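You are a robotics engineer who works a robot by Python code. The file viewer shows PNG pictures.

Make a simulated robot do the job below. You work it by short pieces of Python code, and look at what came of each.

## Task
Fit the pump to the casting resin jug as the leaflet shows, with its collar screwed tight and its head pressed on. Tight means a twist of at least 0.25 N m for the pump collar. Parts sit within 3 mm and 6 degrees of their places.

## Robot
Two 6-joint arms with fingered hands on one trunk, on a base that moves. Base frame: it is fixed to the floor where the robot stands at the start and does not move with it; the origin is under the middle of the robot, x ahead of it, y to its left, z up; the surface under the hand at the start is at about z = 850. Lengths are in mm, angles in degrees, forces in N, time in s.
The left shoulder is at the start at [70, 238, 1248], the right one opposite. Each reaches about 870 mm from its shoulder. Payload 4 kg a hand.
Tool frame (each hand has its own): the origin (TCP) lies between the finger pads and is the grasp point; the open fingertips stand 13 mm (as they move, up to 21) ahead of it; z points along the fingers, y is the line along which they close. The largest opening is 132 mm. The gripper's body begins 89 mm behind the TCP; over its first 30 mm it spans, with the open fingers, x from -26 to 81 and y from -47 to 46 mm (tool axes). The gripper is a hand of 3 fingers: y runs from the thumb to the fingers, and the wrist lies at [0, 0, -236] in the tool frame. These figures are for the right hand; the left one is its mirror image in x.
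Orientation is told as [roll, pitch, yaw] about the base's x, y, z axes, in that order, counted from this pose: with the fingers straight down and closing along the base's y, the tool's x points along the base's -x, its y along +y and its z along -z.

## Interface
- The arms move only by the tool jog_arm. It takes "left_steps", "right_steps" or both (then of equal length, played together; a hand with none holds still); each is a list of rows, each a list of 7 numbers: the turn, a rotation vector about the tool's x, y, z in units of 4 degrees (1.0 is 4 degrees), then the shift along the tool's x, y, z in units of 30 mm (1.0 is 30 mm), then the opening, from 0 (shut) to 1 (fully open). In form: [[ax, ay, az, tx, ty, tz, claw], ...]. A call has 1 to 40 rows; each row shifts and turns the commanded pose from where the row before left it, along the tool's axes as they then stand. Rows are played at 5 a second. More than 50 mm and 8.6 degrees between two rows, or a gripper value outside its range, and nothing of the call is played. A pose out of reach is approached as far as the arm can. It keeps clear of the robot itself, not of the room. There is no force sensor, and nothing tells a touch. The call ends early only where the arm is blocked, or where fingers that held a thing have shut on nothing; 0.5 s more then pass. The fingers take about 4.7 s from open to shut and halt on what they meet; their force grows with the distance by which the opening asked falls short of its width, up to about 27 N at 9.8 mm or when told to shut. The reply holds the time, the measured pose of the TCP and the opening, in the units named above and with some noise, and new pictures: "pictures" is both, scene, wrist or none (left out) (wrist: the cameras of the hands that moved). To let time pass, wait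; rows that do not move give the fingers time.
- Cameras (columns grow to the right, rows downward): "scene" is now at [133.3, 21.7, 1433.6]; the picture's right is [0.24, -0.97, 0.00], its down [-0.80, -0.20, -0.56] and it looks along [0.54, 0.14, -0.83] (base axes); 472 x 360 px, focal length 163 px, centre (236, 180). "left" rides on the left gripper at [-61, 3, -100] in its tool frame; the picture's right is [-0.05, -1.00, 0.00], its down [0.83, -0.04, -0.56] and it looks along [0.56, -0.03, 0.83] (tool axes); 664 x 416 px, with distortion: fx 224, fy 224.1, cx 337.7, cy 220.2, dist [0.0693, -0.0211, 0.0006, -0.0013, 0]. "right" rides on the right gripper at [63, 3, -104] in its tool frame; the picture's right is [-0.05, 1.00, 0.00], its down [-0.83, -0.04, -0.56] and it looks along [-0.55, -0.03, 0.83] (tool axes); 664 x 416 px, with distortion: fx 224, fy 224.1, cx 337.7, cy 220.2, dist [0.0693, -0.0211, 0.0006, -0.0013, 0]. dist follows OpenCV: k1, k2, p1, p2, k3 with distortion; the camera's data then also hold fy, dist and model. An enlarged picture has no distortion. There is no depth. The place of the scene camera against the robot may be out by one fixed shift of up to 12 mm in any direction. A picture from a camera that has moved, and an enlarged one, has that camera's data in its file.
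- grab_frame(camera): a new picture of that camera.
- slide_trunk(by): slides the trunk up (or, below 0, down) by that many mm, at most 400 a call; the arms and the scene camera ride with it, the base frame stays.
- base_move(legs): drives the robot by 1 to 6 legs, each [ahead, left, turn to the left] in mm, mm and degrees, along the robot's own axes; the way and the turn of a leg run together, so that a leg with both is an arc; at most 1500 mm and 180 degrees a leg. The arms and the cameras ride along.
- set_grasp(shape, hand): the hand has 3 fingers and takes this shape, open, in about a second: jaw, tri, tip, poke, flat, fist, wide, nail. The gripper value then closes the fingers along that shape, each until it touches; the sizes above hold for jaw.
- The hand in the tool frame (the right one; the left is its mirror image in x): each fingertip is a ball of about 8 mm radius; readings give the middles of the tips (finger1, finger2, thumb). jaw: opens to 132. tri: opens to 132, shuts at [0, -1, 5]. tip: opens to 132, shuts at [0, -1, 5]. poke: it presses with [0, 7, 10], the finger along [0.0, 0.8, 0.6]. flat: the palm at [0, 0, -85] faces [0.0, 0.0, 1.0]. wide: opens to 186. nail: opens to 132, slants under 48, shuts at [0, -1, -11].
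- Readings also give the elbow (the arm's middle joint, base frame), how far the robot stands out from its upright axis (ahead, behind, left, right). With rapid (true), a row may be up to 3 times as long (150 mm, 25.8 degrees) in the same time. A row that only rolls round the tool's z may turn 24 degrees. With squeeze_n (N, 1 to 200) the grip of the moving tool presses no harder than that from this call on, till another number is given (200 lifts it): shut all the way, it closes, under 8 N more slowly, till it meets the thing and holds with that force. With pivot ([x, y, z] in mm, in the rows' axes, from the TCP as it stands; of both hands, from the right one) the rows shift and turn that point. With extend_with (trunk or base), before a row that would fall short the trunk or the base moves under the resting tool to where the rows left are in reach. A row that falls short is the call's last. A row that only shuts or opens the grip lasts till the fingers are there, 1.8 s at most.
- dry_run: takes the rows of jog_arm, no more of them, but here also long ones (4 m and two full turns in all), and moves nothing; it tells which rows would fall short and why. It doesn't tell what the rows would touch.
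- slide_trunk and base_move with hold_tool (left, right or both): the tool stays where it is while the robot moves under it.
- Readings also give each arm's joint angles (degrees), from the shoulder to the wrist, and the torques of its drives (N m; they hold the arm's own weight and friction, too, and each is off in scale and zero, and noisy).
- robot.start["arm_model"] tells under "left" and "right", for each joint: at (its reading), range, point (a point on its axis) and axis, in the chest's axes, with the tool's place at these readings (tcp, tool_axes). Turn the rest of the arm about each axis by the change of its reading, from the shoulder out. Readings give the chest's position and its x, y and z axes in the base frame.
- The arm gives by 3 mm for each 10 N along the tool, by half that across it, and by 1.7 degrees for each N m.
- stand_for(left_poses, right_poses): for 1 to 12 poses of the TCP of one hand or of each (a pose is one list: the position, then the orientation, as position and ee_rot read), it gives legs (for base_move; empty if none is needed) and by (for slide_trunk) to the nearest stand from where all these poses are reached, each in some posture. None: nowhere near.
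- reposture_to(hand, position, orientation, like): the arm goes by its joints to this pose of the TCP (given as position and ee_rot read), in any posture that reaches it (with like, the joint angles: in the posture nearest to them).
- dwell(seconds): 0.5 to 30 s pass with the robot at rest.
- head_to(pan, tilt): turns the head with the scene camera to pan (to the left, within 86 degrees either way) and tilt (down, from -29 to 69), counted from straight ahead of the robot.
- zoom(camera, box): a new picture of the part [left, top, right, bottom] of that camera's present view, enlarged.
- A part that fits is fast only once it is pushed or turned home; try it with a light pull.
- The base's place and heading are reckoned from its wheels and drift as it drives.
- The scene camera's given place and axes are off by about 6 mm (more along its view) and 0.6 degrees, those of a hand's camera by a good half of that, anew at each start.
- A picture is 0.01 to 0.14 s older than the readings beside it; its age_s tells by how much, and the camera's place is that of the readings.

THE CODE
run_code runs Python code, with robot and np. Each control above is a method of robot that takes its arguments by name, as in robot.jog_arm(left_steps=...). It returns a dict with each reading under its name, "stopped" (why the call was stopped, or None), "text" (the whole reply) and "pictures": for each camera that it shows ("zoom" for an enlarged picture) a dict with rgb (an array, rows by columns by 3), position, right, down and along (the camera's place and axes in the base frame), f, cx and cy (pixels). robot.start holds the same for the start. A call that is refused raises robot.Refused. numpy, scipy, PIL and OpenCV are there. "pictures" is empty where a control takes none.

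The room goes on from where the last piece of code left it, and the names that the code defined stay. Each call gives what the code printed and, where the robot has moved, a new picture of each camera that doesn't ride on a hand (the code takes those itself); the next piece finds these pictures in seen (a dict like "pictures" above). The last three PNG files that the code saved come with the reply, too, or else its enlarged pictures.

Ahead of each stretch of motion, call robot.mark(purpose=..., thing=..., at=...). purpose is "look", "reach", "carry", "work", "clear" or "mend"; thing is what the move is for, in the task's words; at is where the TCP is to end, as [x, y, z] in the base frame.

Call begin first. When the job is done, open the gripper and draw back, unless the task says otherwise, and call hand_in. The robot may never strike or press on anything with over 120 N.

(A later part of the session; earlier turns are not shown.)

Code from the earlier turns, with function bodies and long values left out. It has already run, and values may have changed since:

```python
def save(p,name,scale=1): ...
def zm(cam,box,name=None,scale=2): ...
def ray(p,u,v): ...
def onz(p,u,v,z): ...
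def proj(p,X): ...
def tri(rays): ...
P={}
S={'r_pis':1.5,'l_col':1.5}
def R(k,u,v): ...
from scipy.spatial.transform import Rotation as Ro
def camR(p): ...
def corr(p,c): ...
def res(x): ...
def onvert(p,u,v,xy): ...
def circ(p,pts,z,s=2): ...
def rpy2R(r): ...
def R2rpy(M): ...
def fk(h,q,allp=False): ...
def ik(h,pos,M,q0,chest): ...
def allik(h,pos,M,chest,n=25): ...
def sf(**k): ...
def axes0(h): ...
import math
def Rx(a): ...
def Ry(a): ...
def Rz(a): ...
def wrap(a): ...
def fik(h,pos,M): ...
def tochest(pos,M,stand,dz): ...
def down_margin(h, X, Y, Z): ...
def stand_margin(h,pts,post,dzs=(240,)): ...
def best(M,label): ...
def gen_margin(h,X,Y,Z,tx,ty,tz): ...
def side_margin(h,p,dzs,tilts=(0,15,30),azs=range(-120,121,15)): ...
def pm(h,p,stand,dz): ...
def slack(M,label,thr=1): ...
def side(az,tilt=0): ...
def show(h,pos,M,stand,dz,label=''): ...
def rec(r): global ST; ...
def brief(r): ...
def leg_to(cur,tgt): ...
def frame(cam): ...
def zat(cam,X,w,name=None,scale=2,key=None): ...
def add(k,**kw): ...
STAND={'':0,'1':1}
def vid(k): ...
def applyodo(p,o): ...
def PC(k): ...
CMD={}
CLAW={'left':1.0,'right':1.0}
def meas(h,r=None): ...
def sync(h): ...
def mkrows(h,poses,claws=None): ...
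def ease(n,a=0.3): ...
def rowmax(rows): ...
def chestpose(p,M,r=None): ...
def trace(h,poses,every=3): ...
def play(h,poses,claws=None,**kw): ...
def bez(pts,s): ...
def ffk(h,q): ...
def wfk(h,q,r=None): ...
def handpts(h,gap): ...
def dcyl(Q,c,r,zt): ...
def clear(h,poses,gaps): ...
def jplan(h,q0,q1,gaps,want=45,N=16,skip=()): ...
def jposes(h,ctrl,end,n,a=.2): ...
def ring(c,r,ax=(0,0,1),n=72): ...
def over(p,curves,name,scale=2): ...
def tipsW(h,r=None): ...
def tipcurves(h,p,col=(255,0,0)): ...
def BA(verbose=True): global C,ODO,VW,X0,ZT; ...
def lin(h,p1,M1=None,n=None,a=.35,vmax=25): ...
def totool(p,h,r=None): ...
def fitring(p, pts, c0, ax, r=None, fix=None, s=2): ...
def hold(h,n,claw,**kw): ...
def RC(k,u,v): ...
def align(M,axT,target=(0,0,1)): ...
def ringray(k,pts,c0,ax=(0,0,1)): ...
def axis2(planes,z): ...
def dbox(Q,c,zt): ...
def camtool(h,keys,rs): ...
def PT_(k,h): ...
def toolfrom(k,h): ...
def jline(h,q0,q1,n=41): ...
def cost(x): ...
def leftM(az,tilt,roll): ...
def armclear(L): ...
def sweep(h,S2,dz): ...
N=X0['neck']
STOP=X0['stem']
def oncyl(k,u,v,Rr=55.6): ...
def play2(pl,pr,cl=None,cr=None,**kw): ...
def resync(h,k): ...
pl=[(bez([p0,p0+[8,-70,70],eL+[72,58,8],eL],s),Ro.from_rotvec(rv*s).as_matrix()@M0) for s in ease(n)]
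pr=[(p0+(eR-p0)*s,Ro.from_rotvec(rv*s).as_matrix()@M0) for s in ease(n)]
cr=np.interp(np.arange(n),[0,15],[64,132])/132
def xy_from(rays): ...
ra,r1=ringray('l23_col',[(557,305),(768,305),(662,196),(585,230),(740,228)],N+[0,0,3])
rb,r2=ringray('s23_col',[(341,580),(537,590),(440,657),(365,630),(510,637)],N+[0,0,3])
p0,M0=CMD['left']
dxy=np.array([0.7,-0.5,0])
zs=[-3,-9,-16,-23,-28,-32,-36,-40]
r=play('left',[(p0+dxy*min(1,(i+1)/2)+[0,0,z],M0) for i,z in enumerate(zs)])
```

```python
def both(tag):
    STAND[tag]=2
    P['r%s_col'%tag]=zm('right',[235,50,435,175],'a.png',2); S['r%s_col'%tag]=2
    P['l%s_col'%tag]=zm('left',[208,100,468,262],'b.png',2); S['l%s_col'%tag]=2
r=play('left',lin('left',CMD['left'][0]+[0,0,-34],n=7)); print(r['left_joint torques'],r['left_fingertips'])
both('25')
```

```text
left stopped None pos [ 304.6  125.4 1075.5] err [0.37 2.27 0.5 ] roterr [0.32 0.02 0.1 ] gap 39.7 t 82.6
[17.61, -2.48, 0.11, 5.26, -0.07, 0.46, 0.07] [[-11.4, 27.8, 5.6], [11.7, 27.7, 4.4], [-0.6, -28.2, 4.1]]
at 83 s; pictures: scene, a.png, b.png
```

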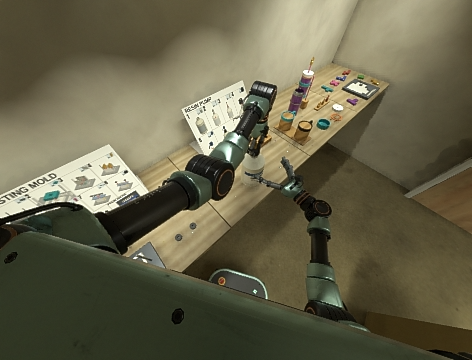

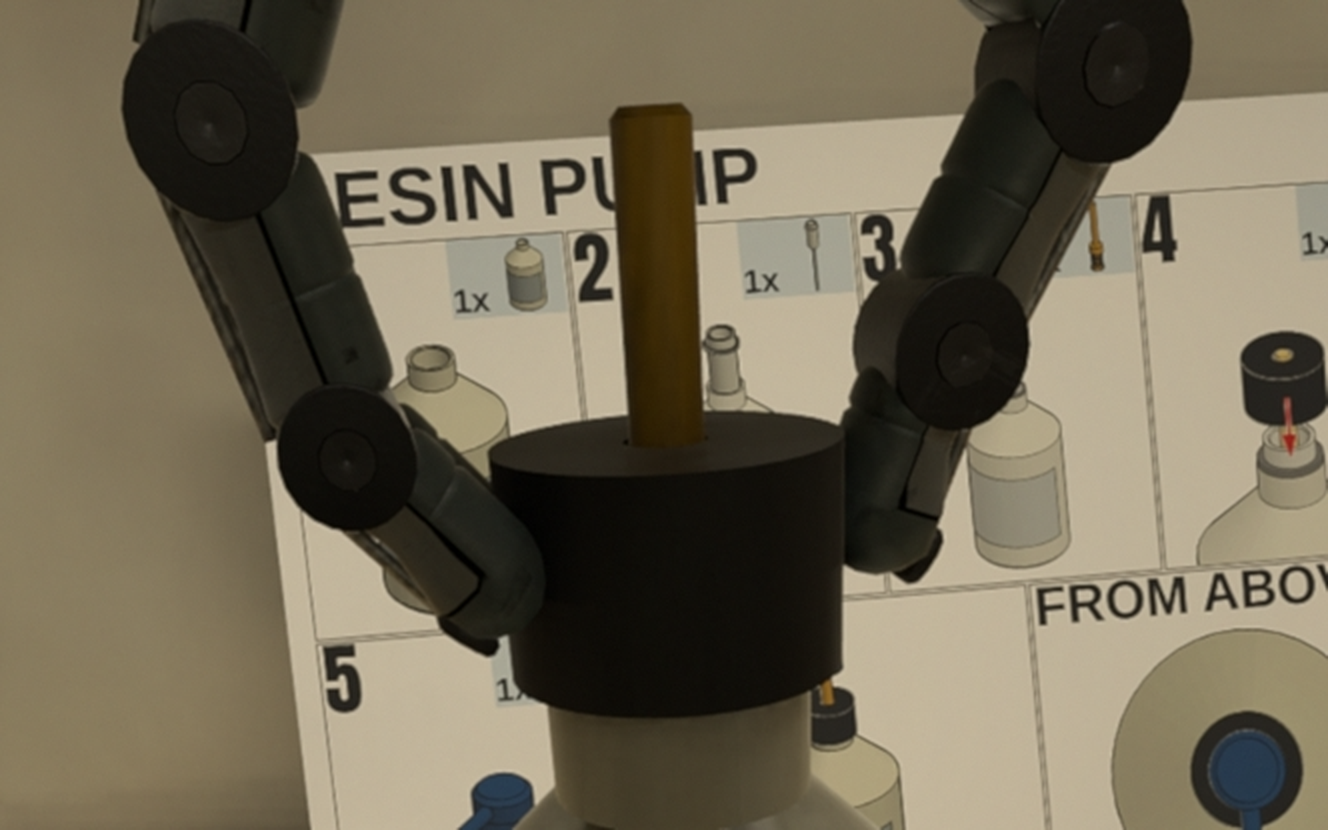

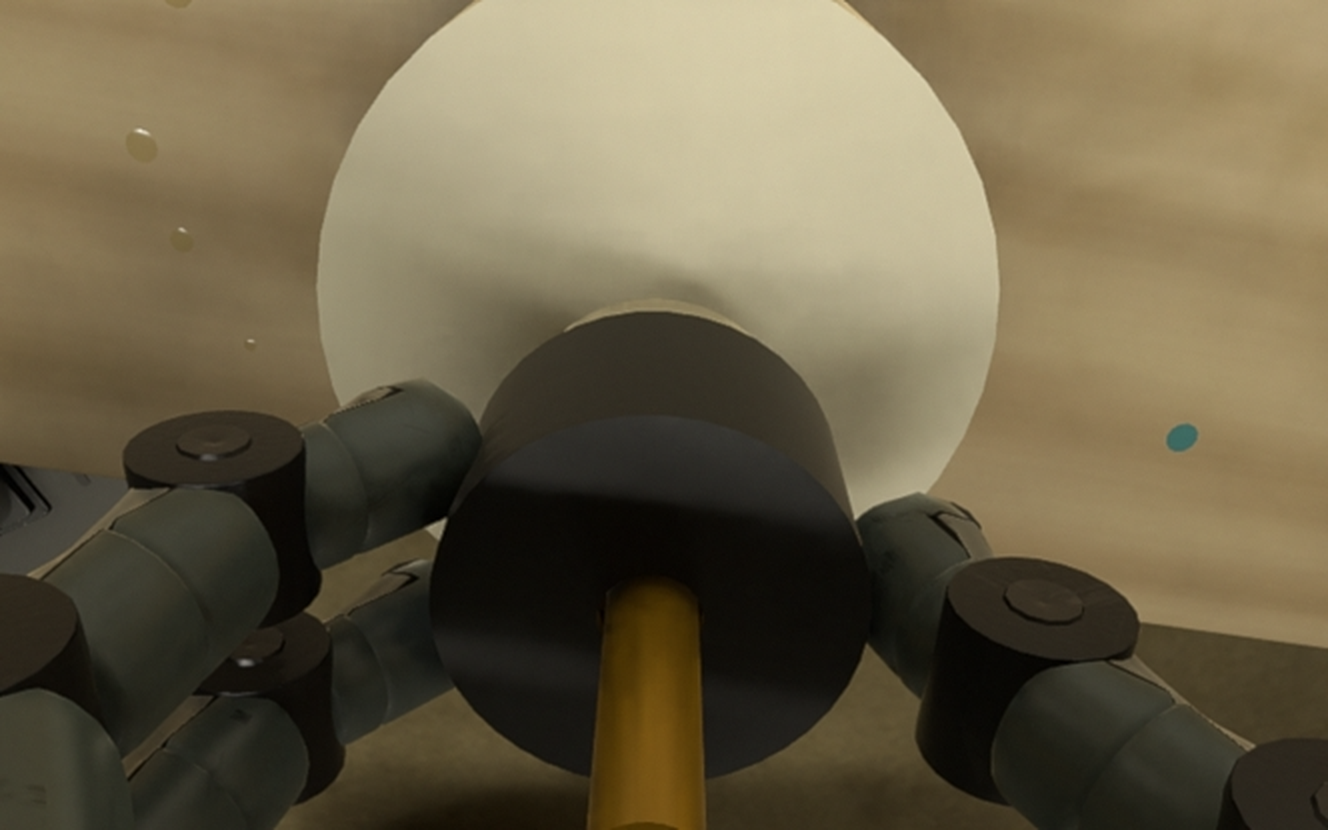

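```python
AX=np.array([302.4,124.0])
def cylz(p,u,v,Rr,s=2,ax=None):
    ax=AX if ax is None else ax
    o,d=ray(p,u/s,v/s); a=d[:2]@d[:2]; b=2*(o[:2]-ax)@d[:2]; c=(o[:2]-ax)@(o[:2]-ax)-Rr**2; t=(-b-math.sqrt(max(0,b*b-4*a*c)))/(2*a); return (o+t*d)[2]
def edge(p,u,v0,v1,sign=1,w=6):
    g=p['rgb'][v0//2:v1//2,u//2-w:u//2+w].astype(float).mean((1,2)); dg=sign*np.diff(g); i=dg.argmax(); j=np.arange(max(0,i-2),min(len(dg),i+3)); ww=np.maximum(dg[j],0)
    return 2*(v0//2+1+(j*ww).sum()/ww.sum())
REF=PC('r25_col')
def fixed(k): q=dict(P[k]); q.update({a:REF[a] for a in ('position','right','down','along')}); return q
print('24',cylz(fixed('r24_col'),620,edge(P['r24_col'],620,460,520),23.3),'neck top',cylz(fixed('r24_col'),680,edge(P['r24_col'],680,670,710),18.9),'neck base',cylz(fixed('r24_col'),680,792,18.9),'pump top',cylz(fixed('r24_col'),676,597,14.5))
print('25',cylz(fixed('r25_col'),680,edge(P['r25_col'],680,660,820),23.3),'top',cylz(fixed('r25_col'),668,474,23.3),'stem top',cylz(fixed('r25_col'),651,104,3.5))
r=play('left',lin('left',CMD['left'][0]+[0,0,-3.5],n=2)); print(r['left_joint torques'],r['left_fingertips'])
both('26'); print('26',cylz(fixed('r26_col'),680,edge(P['r26_col'],680,660,820),23.3))
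```

```text
24 1084.7530317990115 neck top 1053.9280800835704 neck base 1034.9003144200228 pump top 1067.445325954843
25 1052.0633412541101 top 1081.5372125361341 stem top 1118.1774633143216
left stopped None pos [ 303.   123.5 1075.4] err [-1.23  0.37  3.9 ] roterr [ 0.26 -0.11  0.1 ] gap 40.1 t 83.3
[14.82, -2.04, 0.4, 3.75, -0.03, 0.64, 0.16] [[-11.4, 27.8, 5.6], [11.7, 27.7, 4.4], [-0.6, -28.2, 4.1]]
26 1051.9428370956693
at 83 s; pictures: scene, a.png, b.png
```

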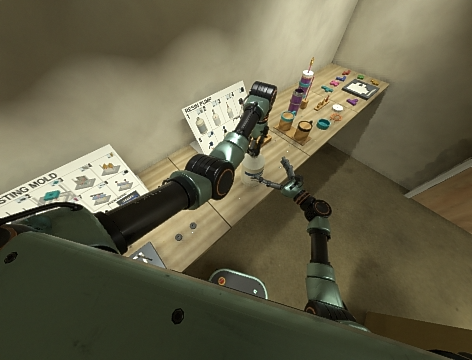

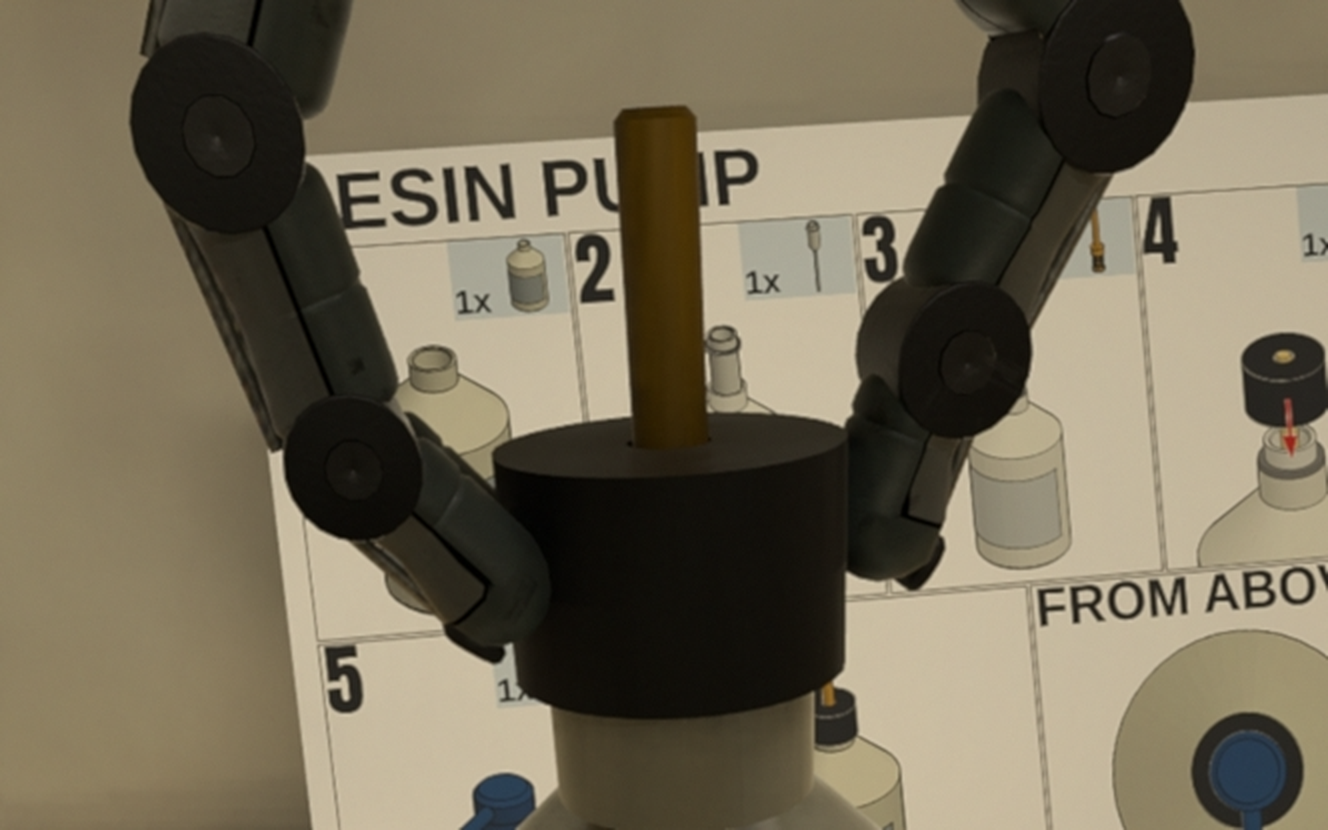

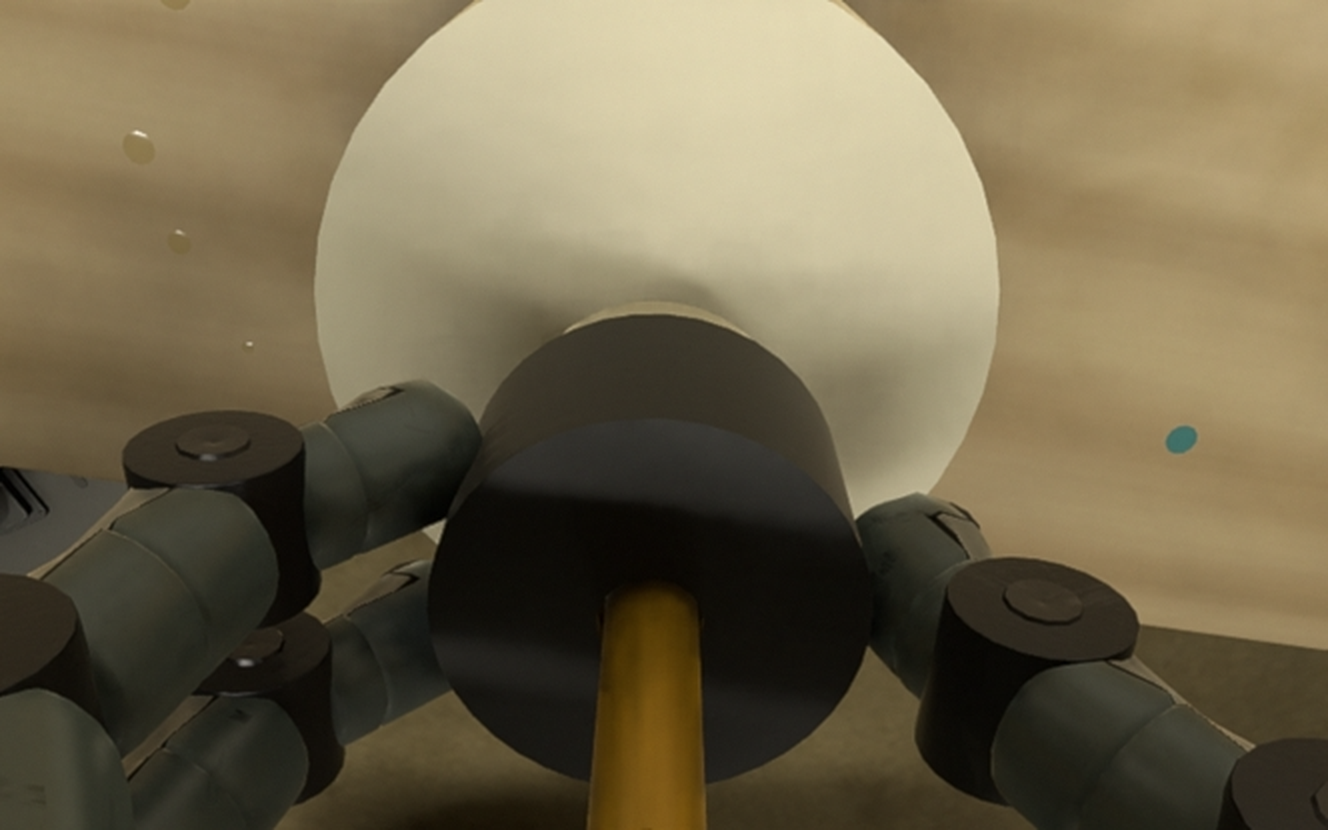

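```python
resync('right','r26_col')
p0,M0=CMD['right']; MH=side(10,16); GH=np.array([303.2,124.6,935])-MH@[0,0,2.0]
rv=Ro.from_matrix(MH@M0.T).as_rotvec()
pr=[(bez([p0,p0+[0,0,-70],GH-60*side(10,5)[:,2],GH],s),Ro.from_rotvec(rv*min(1,1.3*s)).as_matrix()@M0) for s in ease(13)]
trace('right',pr,4); print(clear('right',pr,132))
print(robot.dry_run(right_steps=mkrows('right',pr))['text'])
pt=PT_('r26_col','right'); o,d=ray(pt,682/2,800/2); print('neck in right tool',o+d*(110-o[2])/d[2], M0.T@(np.r_[303.2,124.6,1040]-p0))
```

```text
right [ 194.94  106.14 1050.71] [ 193.9  107.6 1052.3]
0 [ 194.  107. 1049.] [  2.  -5.  84.  88. -51.  -4.] margin 18 step 1
4 [209. 109. 991.] [  5.  -6.  75.  83. -49.  -7.] margin 17 step 3
8 [264. 118. 944.] [ 15. -11.  60.  72. -44.  -5.] margin 12 step 4
12 [301. 124. 936.] [ 23. -13.  46.  77. -40. -13.] margin 10 step 1
min margin 10.48857586486713
{'jug': (8, 12), 'mugs': (325, 12), 'leaflet': (251, 12), 'bench': (68, 12), 'block': (137, 12), 'leaflet2': (450, 12), 'moldparts': (196, 4), 'wall': (432, 12)}
right hand would fall short: row 9, 10, 11, 12 (row 9: the arm would meet the robot's body; short by 14.0 mm and 2.0 degrees; the last pose is in reach with the trunk moved by -600.0 mm; with extend_with the robot looks for a place from which the rows are in reach)
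right fingertips at the last pose, as now bent (base frame): [[322.0, 52.0, 944.0], [315.0, 50.0, 921.0], [292.0, 198.0, 933.0]]
neck in right tool [-19.66   0.83 110.  ] [-11.94   1.8  110.16]
at 83 s; pictures: scene
```

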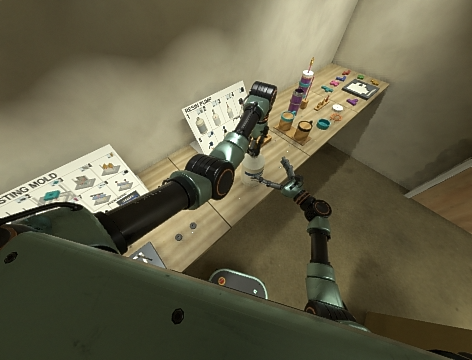

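```python
def holdpath(az,tl,z,n=13):
    MH=side(az,tl); GH=np.array([303.0,125.0,z])-MH@[0,0,2.0]; rv=Ro.from_matrix(MH@M0.T).as_rotvec()
    return [(bez([p0,p0+[0,0,-70],GH-60*side(az,5)[:,2],GH],s),Ro.from_rotvec(rv*min(1,1.3*s)).as_matrix()@M0) for s in ease(n)]
for az,tl,z in ((16,16,935),(20,16,935),(20,17,945),(16,8,965),(20,10,960),(10,16,915),(10,6,955),(24,20,935)):
    pr=holdpath(az,tl,z); q=[x for x in fik('right',*chestpose(*pr[-1])) if x[0][1]<90 and x[0][4]<0]
    print(az,tl,z,np.round(q[0][0]) if q else None,robot.dry_run(right_steps=mkrows('right',pr))['text'].split('\n')[0][:150])
```

```text
16 16 935 [ 28. -11.  39.  80. -46. -17.] every row is in reach
20 16 935 [ 32.  -9.  31.  82. -49. -21.] every row is in reach
20 17 945 [ 30. -10.  39.  76. -50. -14.] every row is in reach
16 8 965 [ 27. -10.  40.  90. -49. -23.] every row is in reach
20 10 960 [ 31.  -9.  34.  88. -52. -24.] every row is in reach
10 16 915 [ 26. -12.  37.  85. -39. -23.] right hand would fall short: row 9, 10, 11, 12 (row 9: the arm would meet the robot's body; short by 10.0 mm and 1.0 degrees; the last pose is in reac
10 6 955 [ 24. -11.  40.  97. -44. -31.] right hand would fall short: row 10, 11, 12 (row 10: the arm would meet the robot's body; short by 17.0 mm and 0.0 degrees; the last pose is in reach 
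24 20 935 [ 35.  -9.  29.  75. -52. -16.] every row is in reach
at 83 s; pictures: scene
```

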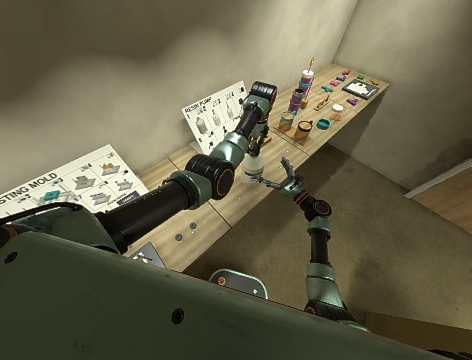

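```python
pr=holdpath(17,13,943)
rr=mkrows('right',pr)+[[0]*6+[1.0]]*16; rl=[[0]*6+[CLAW['left']]]*13+[[0,0,5,0,0,0.7/30,CLAW['left']]]*16
t_=robot.dry_run(left_steps=rl,right_steps=rr)['text']; print(t_); print(clear('right',pr,132))
assert t_.startswith('every row')
robot.mark(purpose='reach',thing='casting resin jug',at=pr[-1][0].tolist())
r=play('right',pr); print(r['right_joint angles'],r['left_joint torques'],r['left_position'])
STAND['27']=2
P['r27_full']=frame('right'); save(P['r27_full'],'a.png',2)
zat('scene',[303,125,1000],75,'b.png',2,'s27_jug')
P['l27_full']=frame('left'); save(P['l27_full'],'c.png',2)
```

```text
every row is in reach
left fingertips at the last pose, as now bent (base frame): [[285.0, 147.0, 1055.0], [274.0, 126.0, 1055.0], [329.0, 111.0, 1056.0]]
right fingertips at the last pose, as now bent (base frame): [[330.0, 55.0, 953.0], [324.0, 53.0, 929.0], [283.0, 196.0, 941.0]]
{'jug': (8, 12), 'mugs': (322, 12), 'leaflet': (262, 12), 'bench': (76, 12), 'block': (131, 12), 'leaflet2': (455, 12), 'moldparts': (199, 4), 'wall': (436, 12)}
right stopped None pos [300.1 123.9 941.8] err [-1.04 -0.53 -1.65] roterr [-0.29  0.01 -0.47] gap 130.6 t 86.2
[27.5, -10.2, 0.0, 38.3, 84.0, -47.3, -20.6] [14.62, -2.53, 0.57, 4.38, -0.15, 0.63, 0.1] [303.1, 123.4, 1075.4]
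at 86 s; pictures: scene, a.png, b.png, c.png
```

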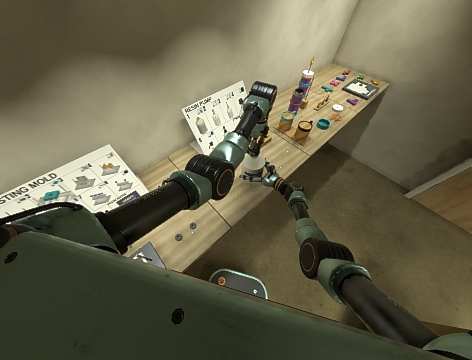

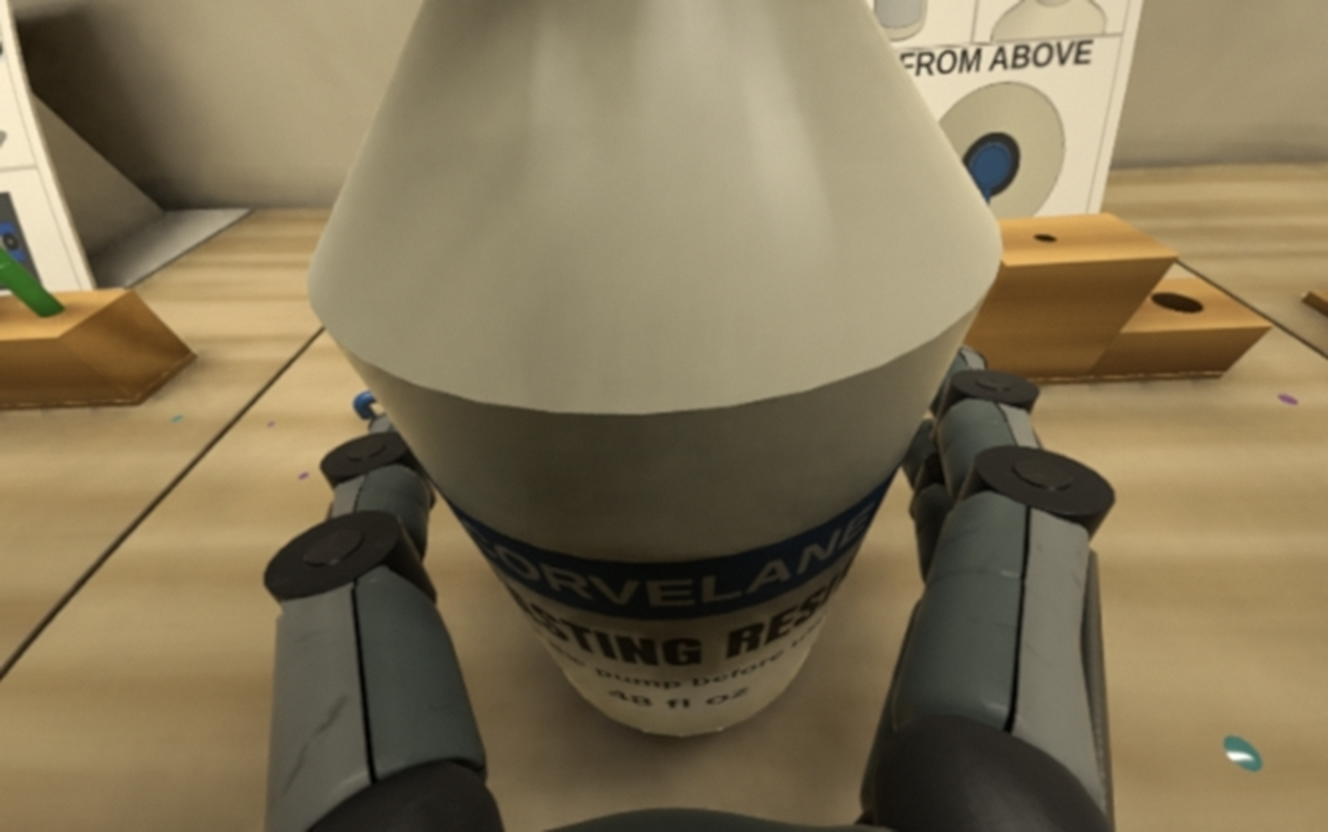

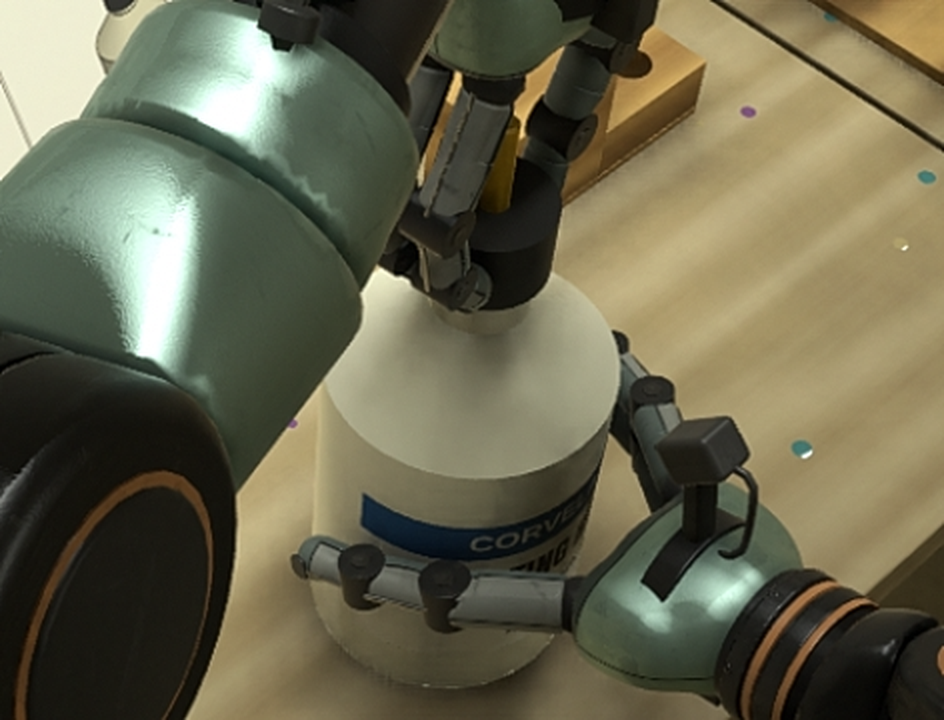

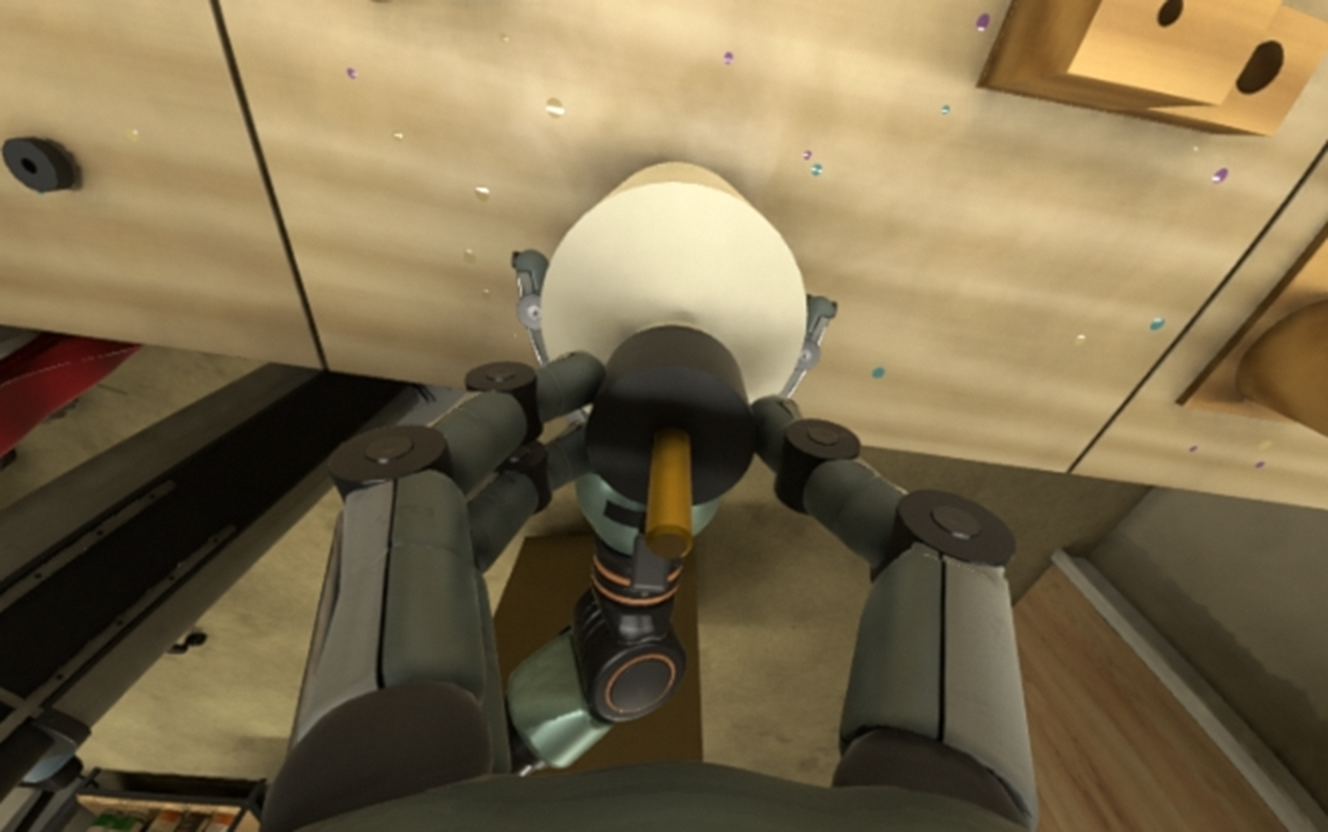

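```python
pt=PT_('r27_full','right'); up=CMD['right'][1].T@[0,0,1]
c,rr_=fitring(pt,[(309,288),(350,352),(470,398),(640,414),(800,390),(925,342),(1001,250)],up*56,up,56.0); ax0=c-up*c[0]/up[0]; print(c,ax0)
assert abs(ax0[1])<4 and abs(ax0[2]-3)<7
p0,M0=CMD['right']; g=p0+M0@[0,ax0[1],0]
robot.mark(purpose='work',thing='casting resin jug',at=g.tolist())
r=play('right',[(g,M0)]*6,np.array([126,120,114,109,104,101])/132,squeeze_n=200); print(r['right_fingertips'],r['left_joint torques'],r['left_position'],r['right_joint torques'])
STAND['28']=2
P['r28_full']=frame('right'); save(P['r28_full'],'a.png',2)
def look(tag):
    STAND[tag]=2
    P['l%s_col'%tag]=zm('left',[188,120,488,307],'b.png',2); S['l%s_col'%tag]=2
    P['s%s_col'%tag]=zm('scene',[238,133,274,160],'c.png',2); S['s%s_col'%tag]=2
    P['r%s_full'%tag]=frame('right')
look('28')
```

```text
[ 55.21  -0.44 -11.56] [ 0.   -0.44  1.19]
right stopped None pos [299.9 125.7 941.8] err [-1.11  0.85 -1.65] roterr [-0.25  0.03 -0.27] gap 108.5 t 89.3
[[12.1, 60.0, 6.4], [-12.2, 62.0, 5.8], [-0.1, -61.0, 4.4]] [14.01, -2.13, 0.07, 4.18, -0.31, 0.46, 0.13] [303.1, 123.6, 1075.4] [16.66, -0.17, -0.18, 5.64, 0.94, 0.38, 0.14]
at 89 s; pictures: scene, a.png, b.png, c.png
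```

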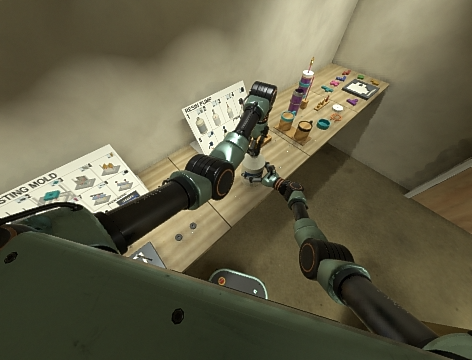

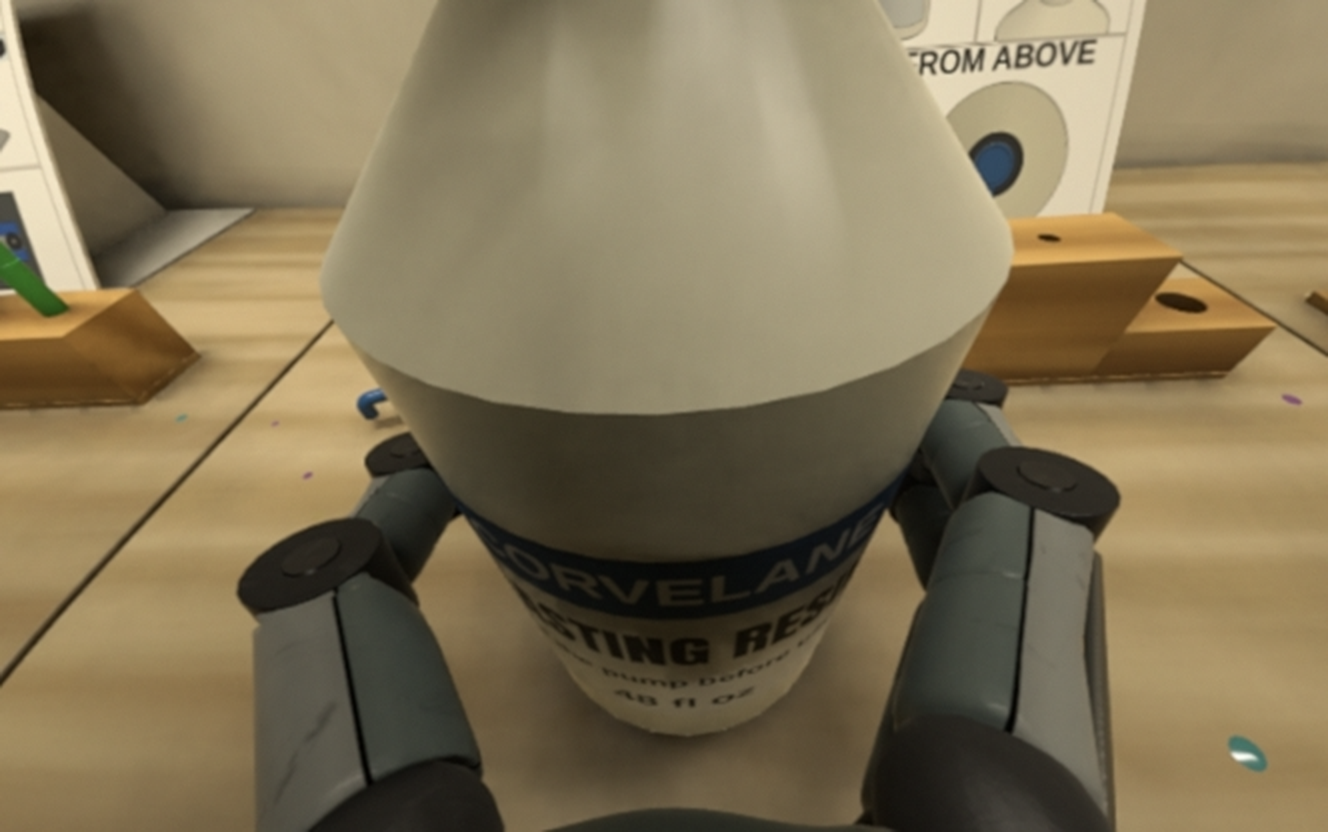

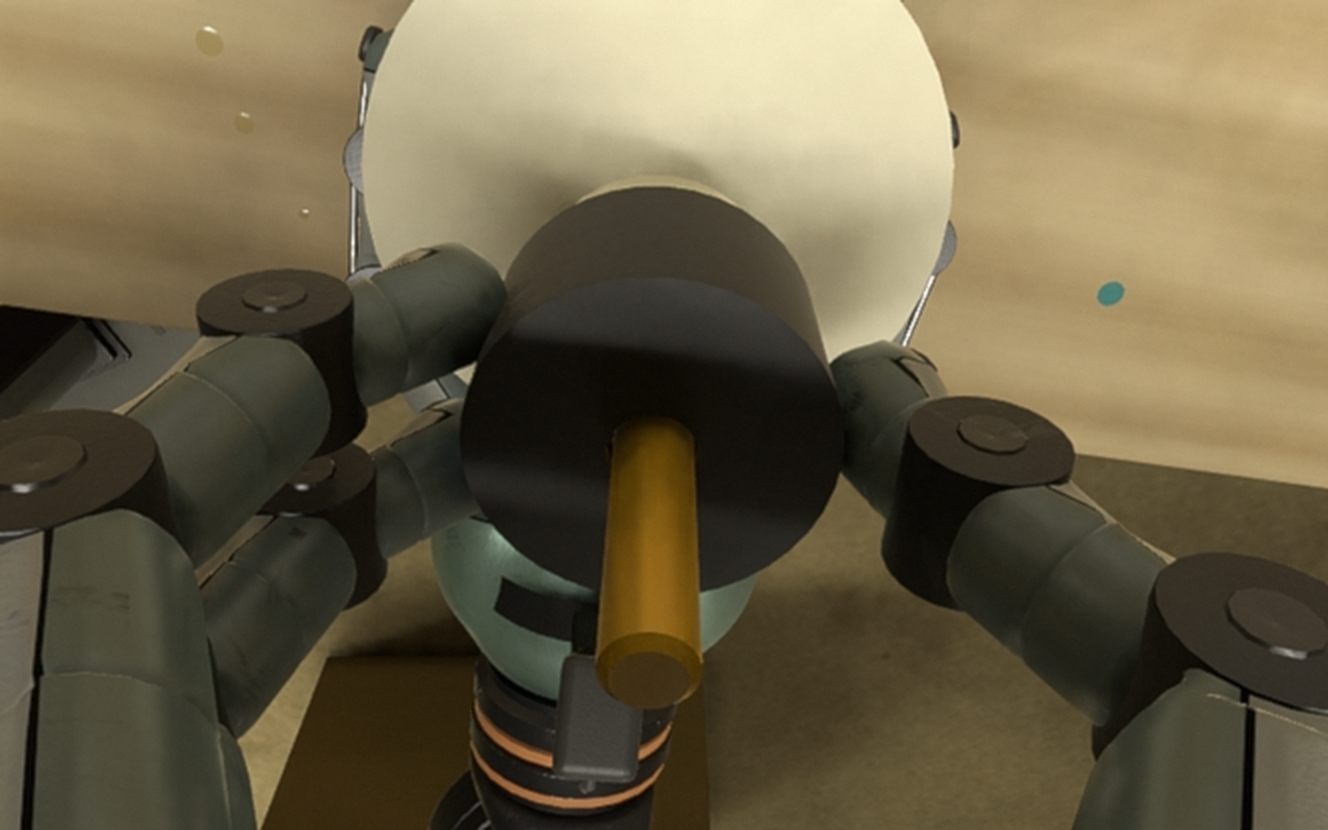

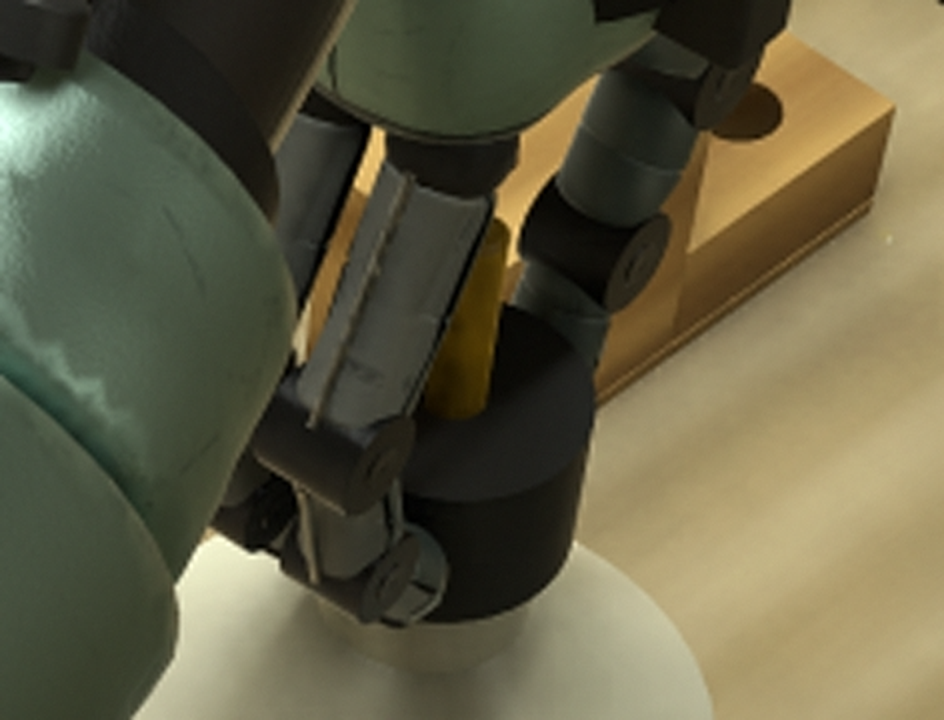

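```python
CC=np.array([0,1.3,0])
def turnposes(deg,down,step=15,a=.25):
    p0,M0=CMD['left']; c=p0+M0@CC; n=max(1,int(math.ceil(abs(deg)/step/(1-a)))); out=[]
    for s in (ease(n,a) if n>2 else np.linspace(0,1,n+1)[1:]):
        M=M0@Rz(math.radians(deg*s)); out.append((c+[0,0,-down*s]-M@CC,M))
    return out
def bright(k,name,g=0.5):
    a=P[k]['rgb']/255.; save((a**g*255).astype(np.uint8),name,2)
def colz(tag):
    p=P['s%s_col'%tag]; return [round(edge(p,u,560,700,1,3),1) for u in (380,420,460,500)]
print(colz('28'))
robot.mark(purpose='work',thing='pump collar',at=[303.5,123.5,1064])
pl=turnposes(120,1.0); TURN=0
try:
    r=play('left',pl,[34/132]*len(pl)); TURN+=120
    print(r['left_joint angles'],r['left_joint torques'],r['left_fingertips']); look('29'); print(colz('29'))
except robot.Refused as e: print('refused',e)
```

```text
[np.float64(623.9), np.float64(590.2), np.float64(622.7), np.float64(614.3)]
left stopped None pos [ 301.7  125.4 1072.9] err [-0.76  0.89  2.4 ] roterr [-0.24 -0.27  0.  ] gap 40.0 t 92.0
[53.8, -18.8, 0.0, 49.7, -11.4, -104.2, 45.5] [15.77, -2.63, 0.44, 4.15, -0.27, 0.21, 0.08] [[-11.4, 27.8, 5.6], [11.9, 27.3, 4.7], [-0.6, -28.2, 4.1]]
[np.float64(617.6), np.float64(627.5), np.float64(627.9), np.float64(637.8)]
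at 92 s; pictures: scene, b.png, c.png
```

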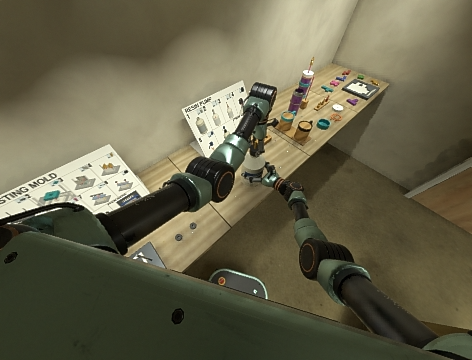

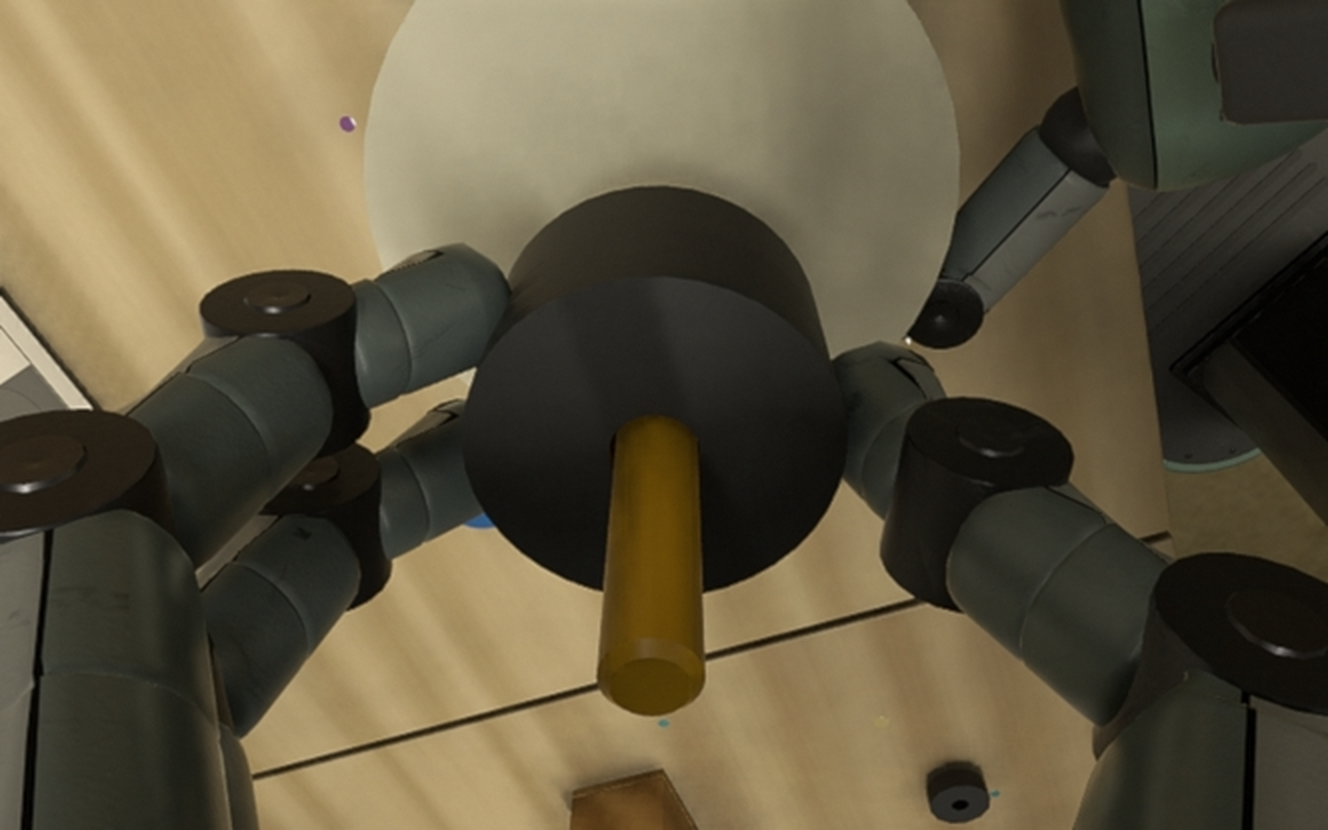

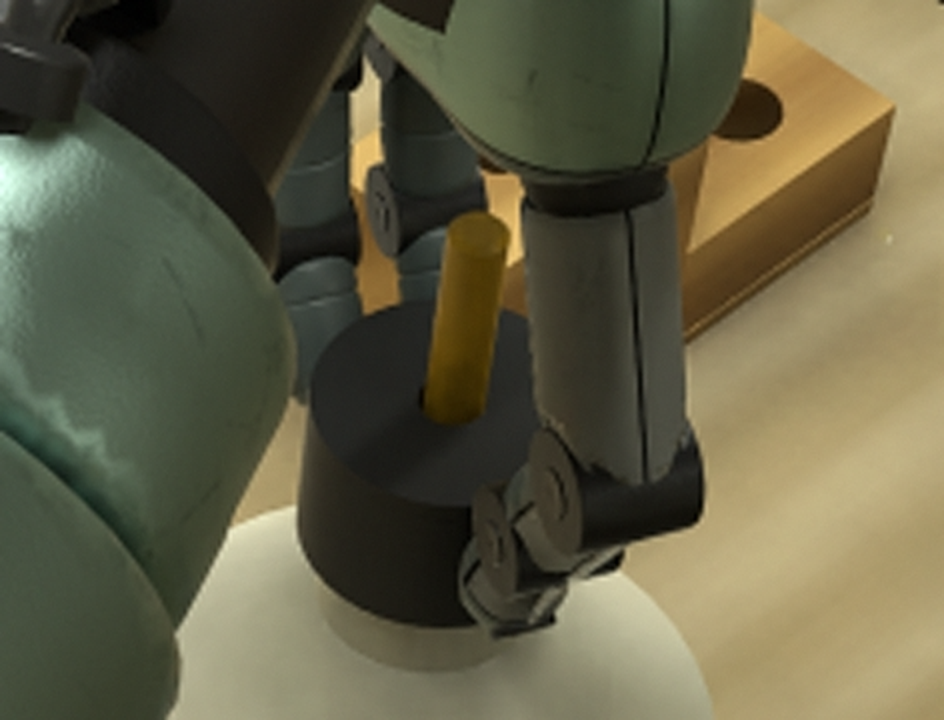

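```python
pl=turnposes(211,1.0,step=18)
r=play('left',pl); TURN+=211
print(r['left_joint angles'],r['left_joint torques'],r['left_fingertips']); look('30'); print(colz('30'))
```

```text
left stopped None pos [ 305.1  123.  1071.5] err [ 0.34 -0.52  2.  ] roterr [-0.23  0.19  0.2 ] gap 40.0 t 95.5
[54.9, -18.2, 0.0, 47.3, -10.3, -103.3, -165.1] [15.25, -1.53, 0.19, 4.38, -0.26, 0.48, 0.04] [[-11.4, 27.8, 5.6], [11.9, 27.3, 4.7], [-0.6, -28.2, 4.1]]
[np.float64(622.0), np.float64(632.5), np.float64(632.4), np.float64(640.4)]
at 95 s; pictures: scene, b.png, c.png
```

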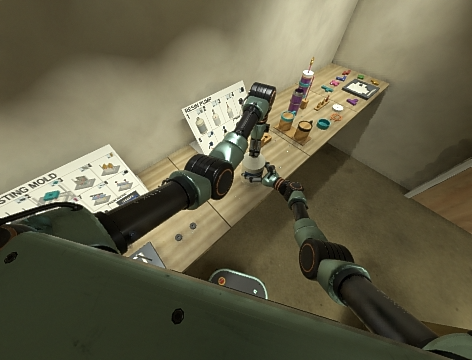

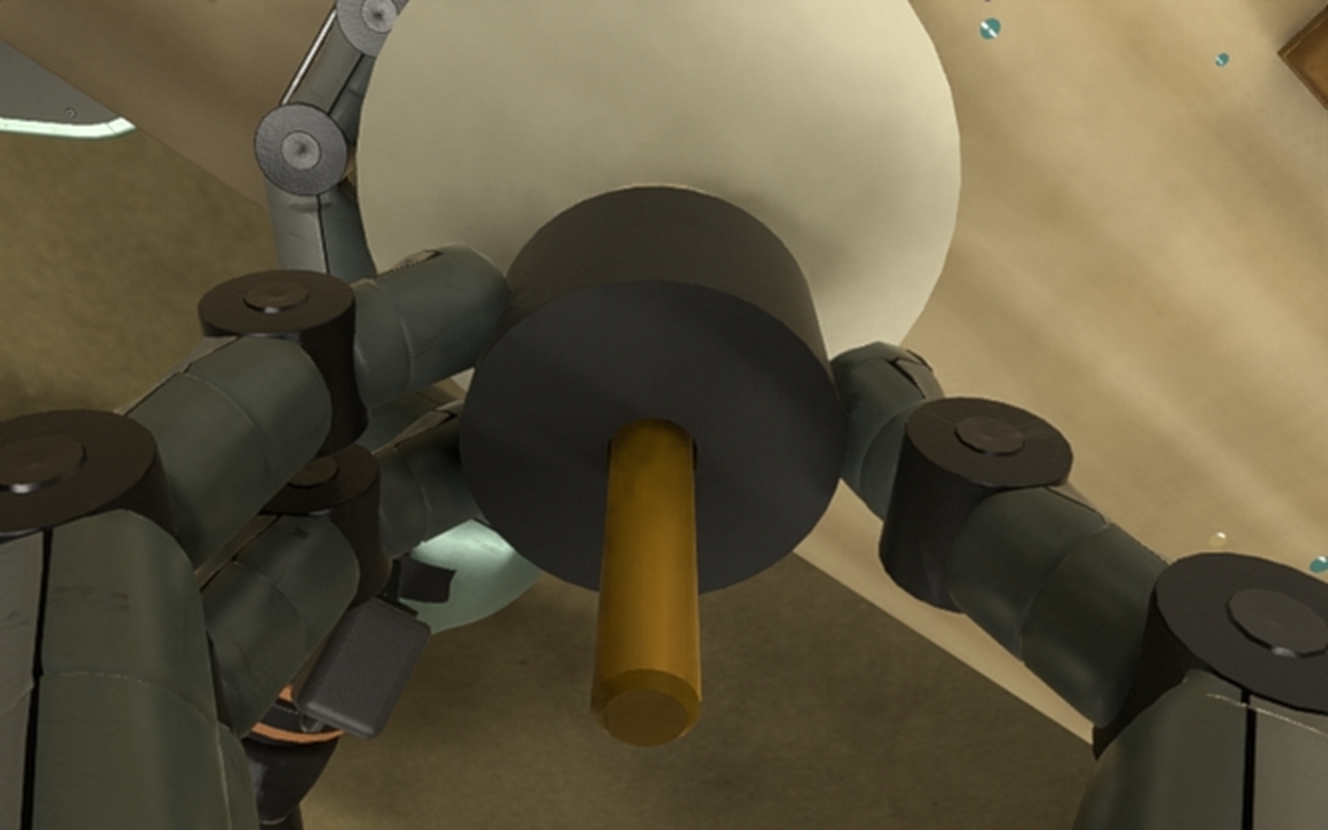

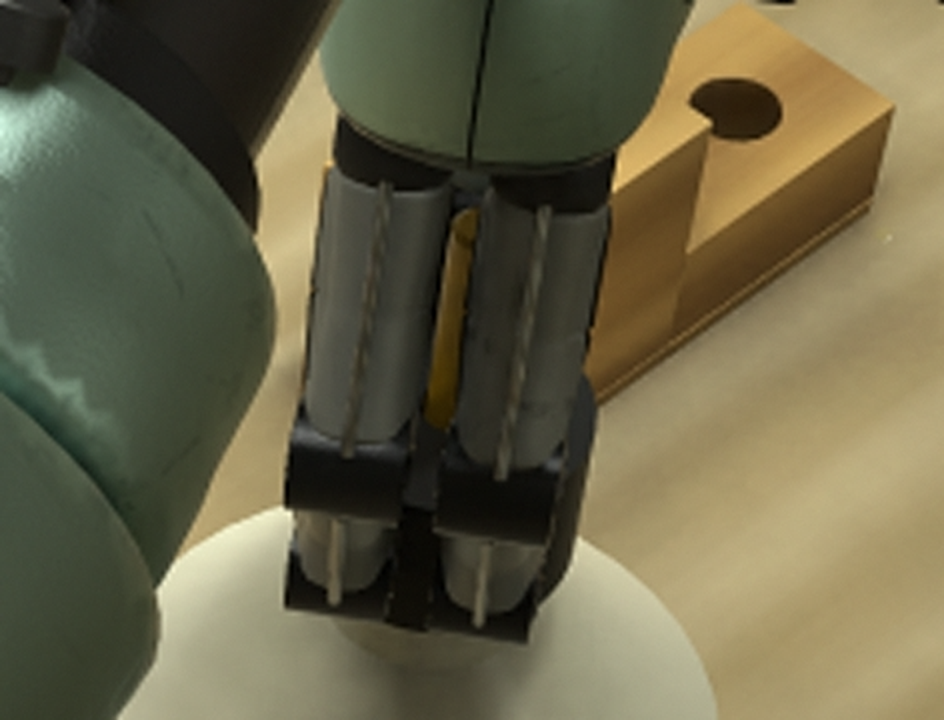

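```python
def regrip(deg,up,grip=34):
    p0,M0=CMD['left']; first=[(p0+[0,0,up*s],M0) for s in (.6,1,1)]
    CMD['left']=first[-1]; mid=turnposes(-deg,0,step=23,a=.2); CMD['left']=(p0,M0)
    pl=first+mid+[mid[-1]]*2
    cl=[41,47,53]+[53]*(len(mid)-1)+[48,40,grip]
    return play('left',pl,np.array(cl)/132)
r=regrip(331,3.0)
print(r['left_joint angles'],r['left_joint torques'],r['left_fingertips']); look('31'); print(colz('31'))
```

```text
left stopped None pos [ 304.6  123.  1071.5] err [ 0.37 -0.13 -1.  ] roterr [ 0.19  0.07 -0.3 ] gap 40.1 t 101.6
[54.8, -18.4, 0.0, 47.6, -10.9, -103.6, 165.4] [18.34, -3.47, 0.06, 5.73, -0.12, -0.49, 0.15] [[-11.9, 27.1, 5.0], [11.9, 27.3, 4.7], [-0.6, -28.2, 4.1]]
[np.float64(632.9), np.float64(633.9), np.float64(635.5), np.float64(627.4)]
at 102 s; pictures: scene, b.png, c.png
```

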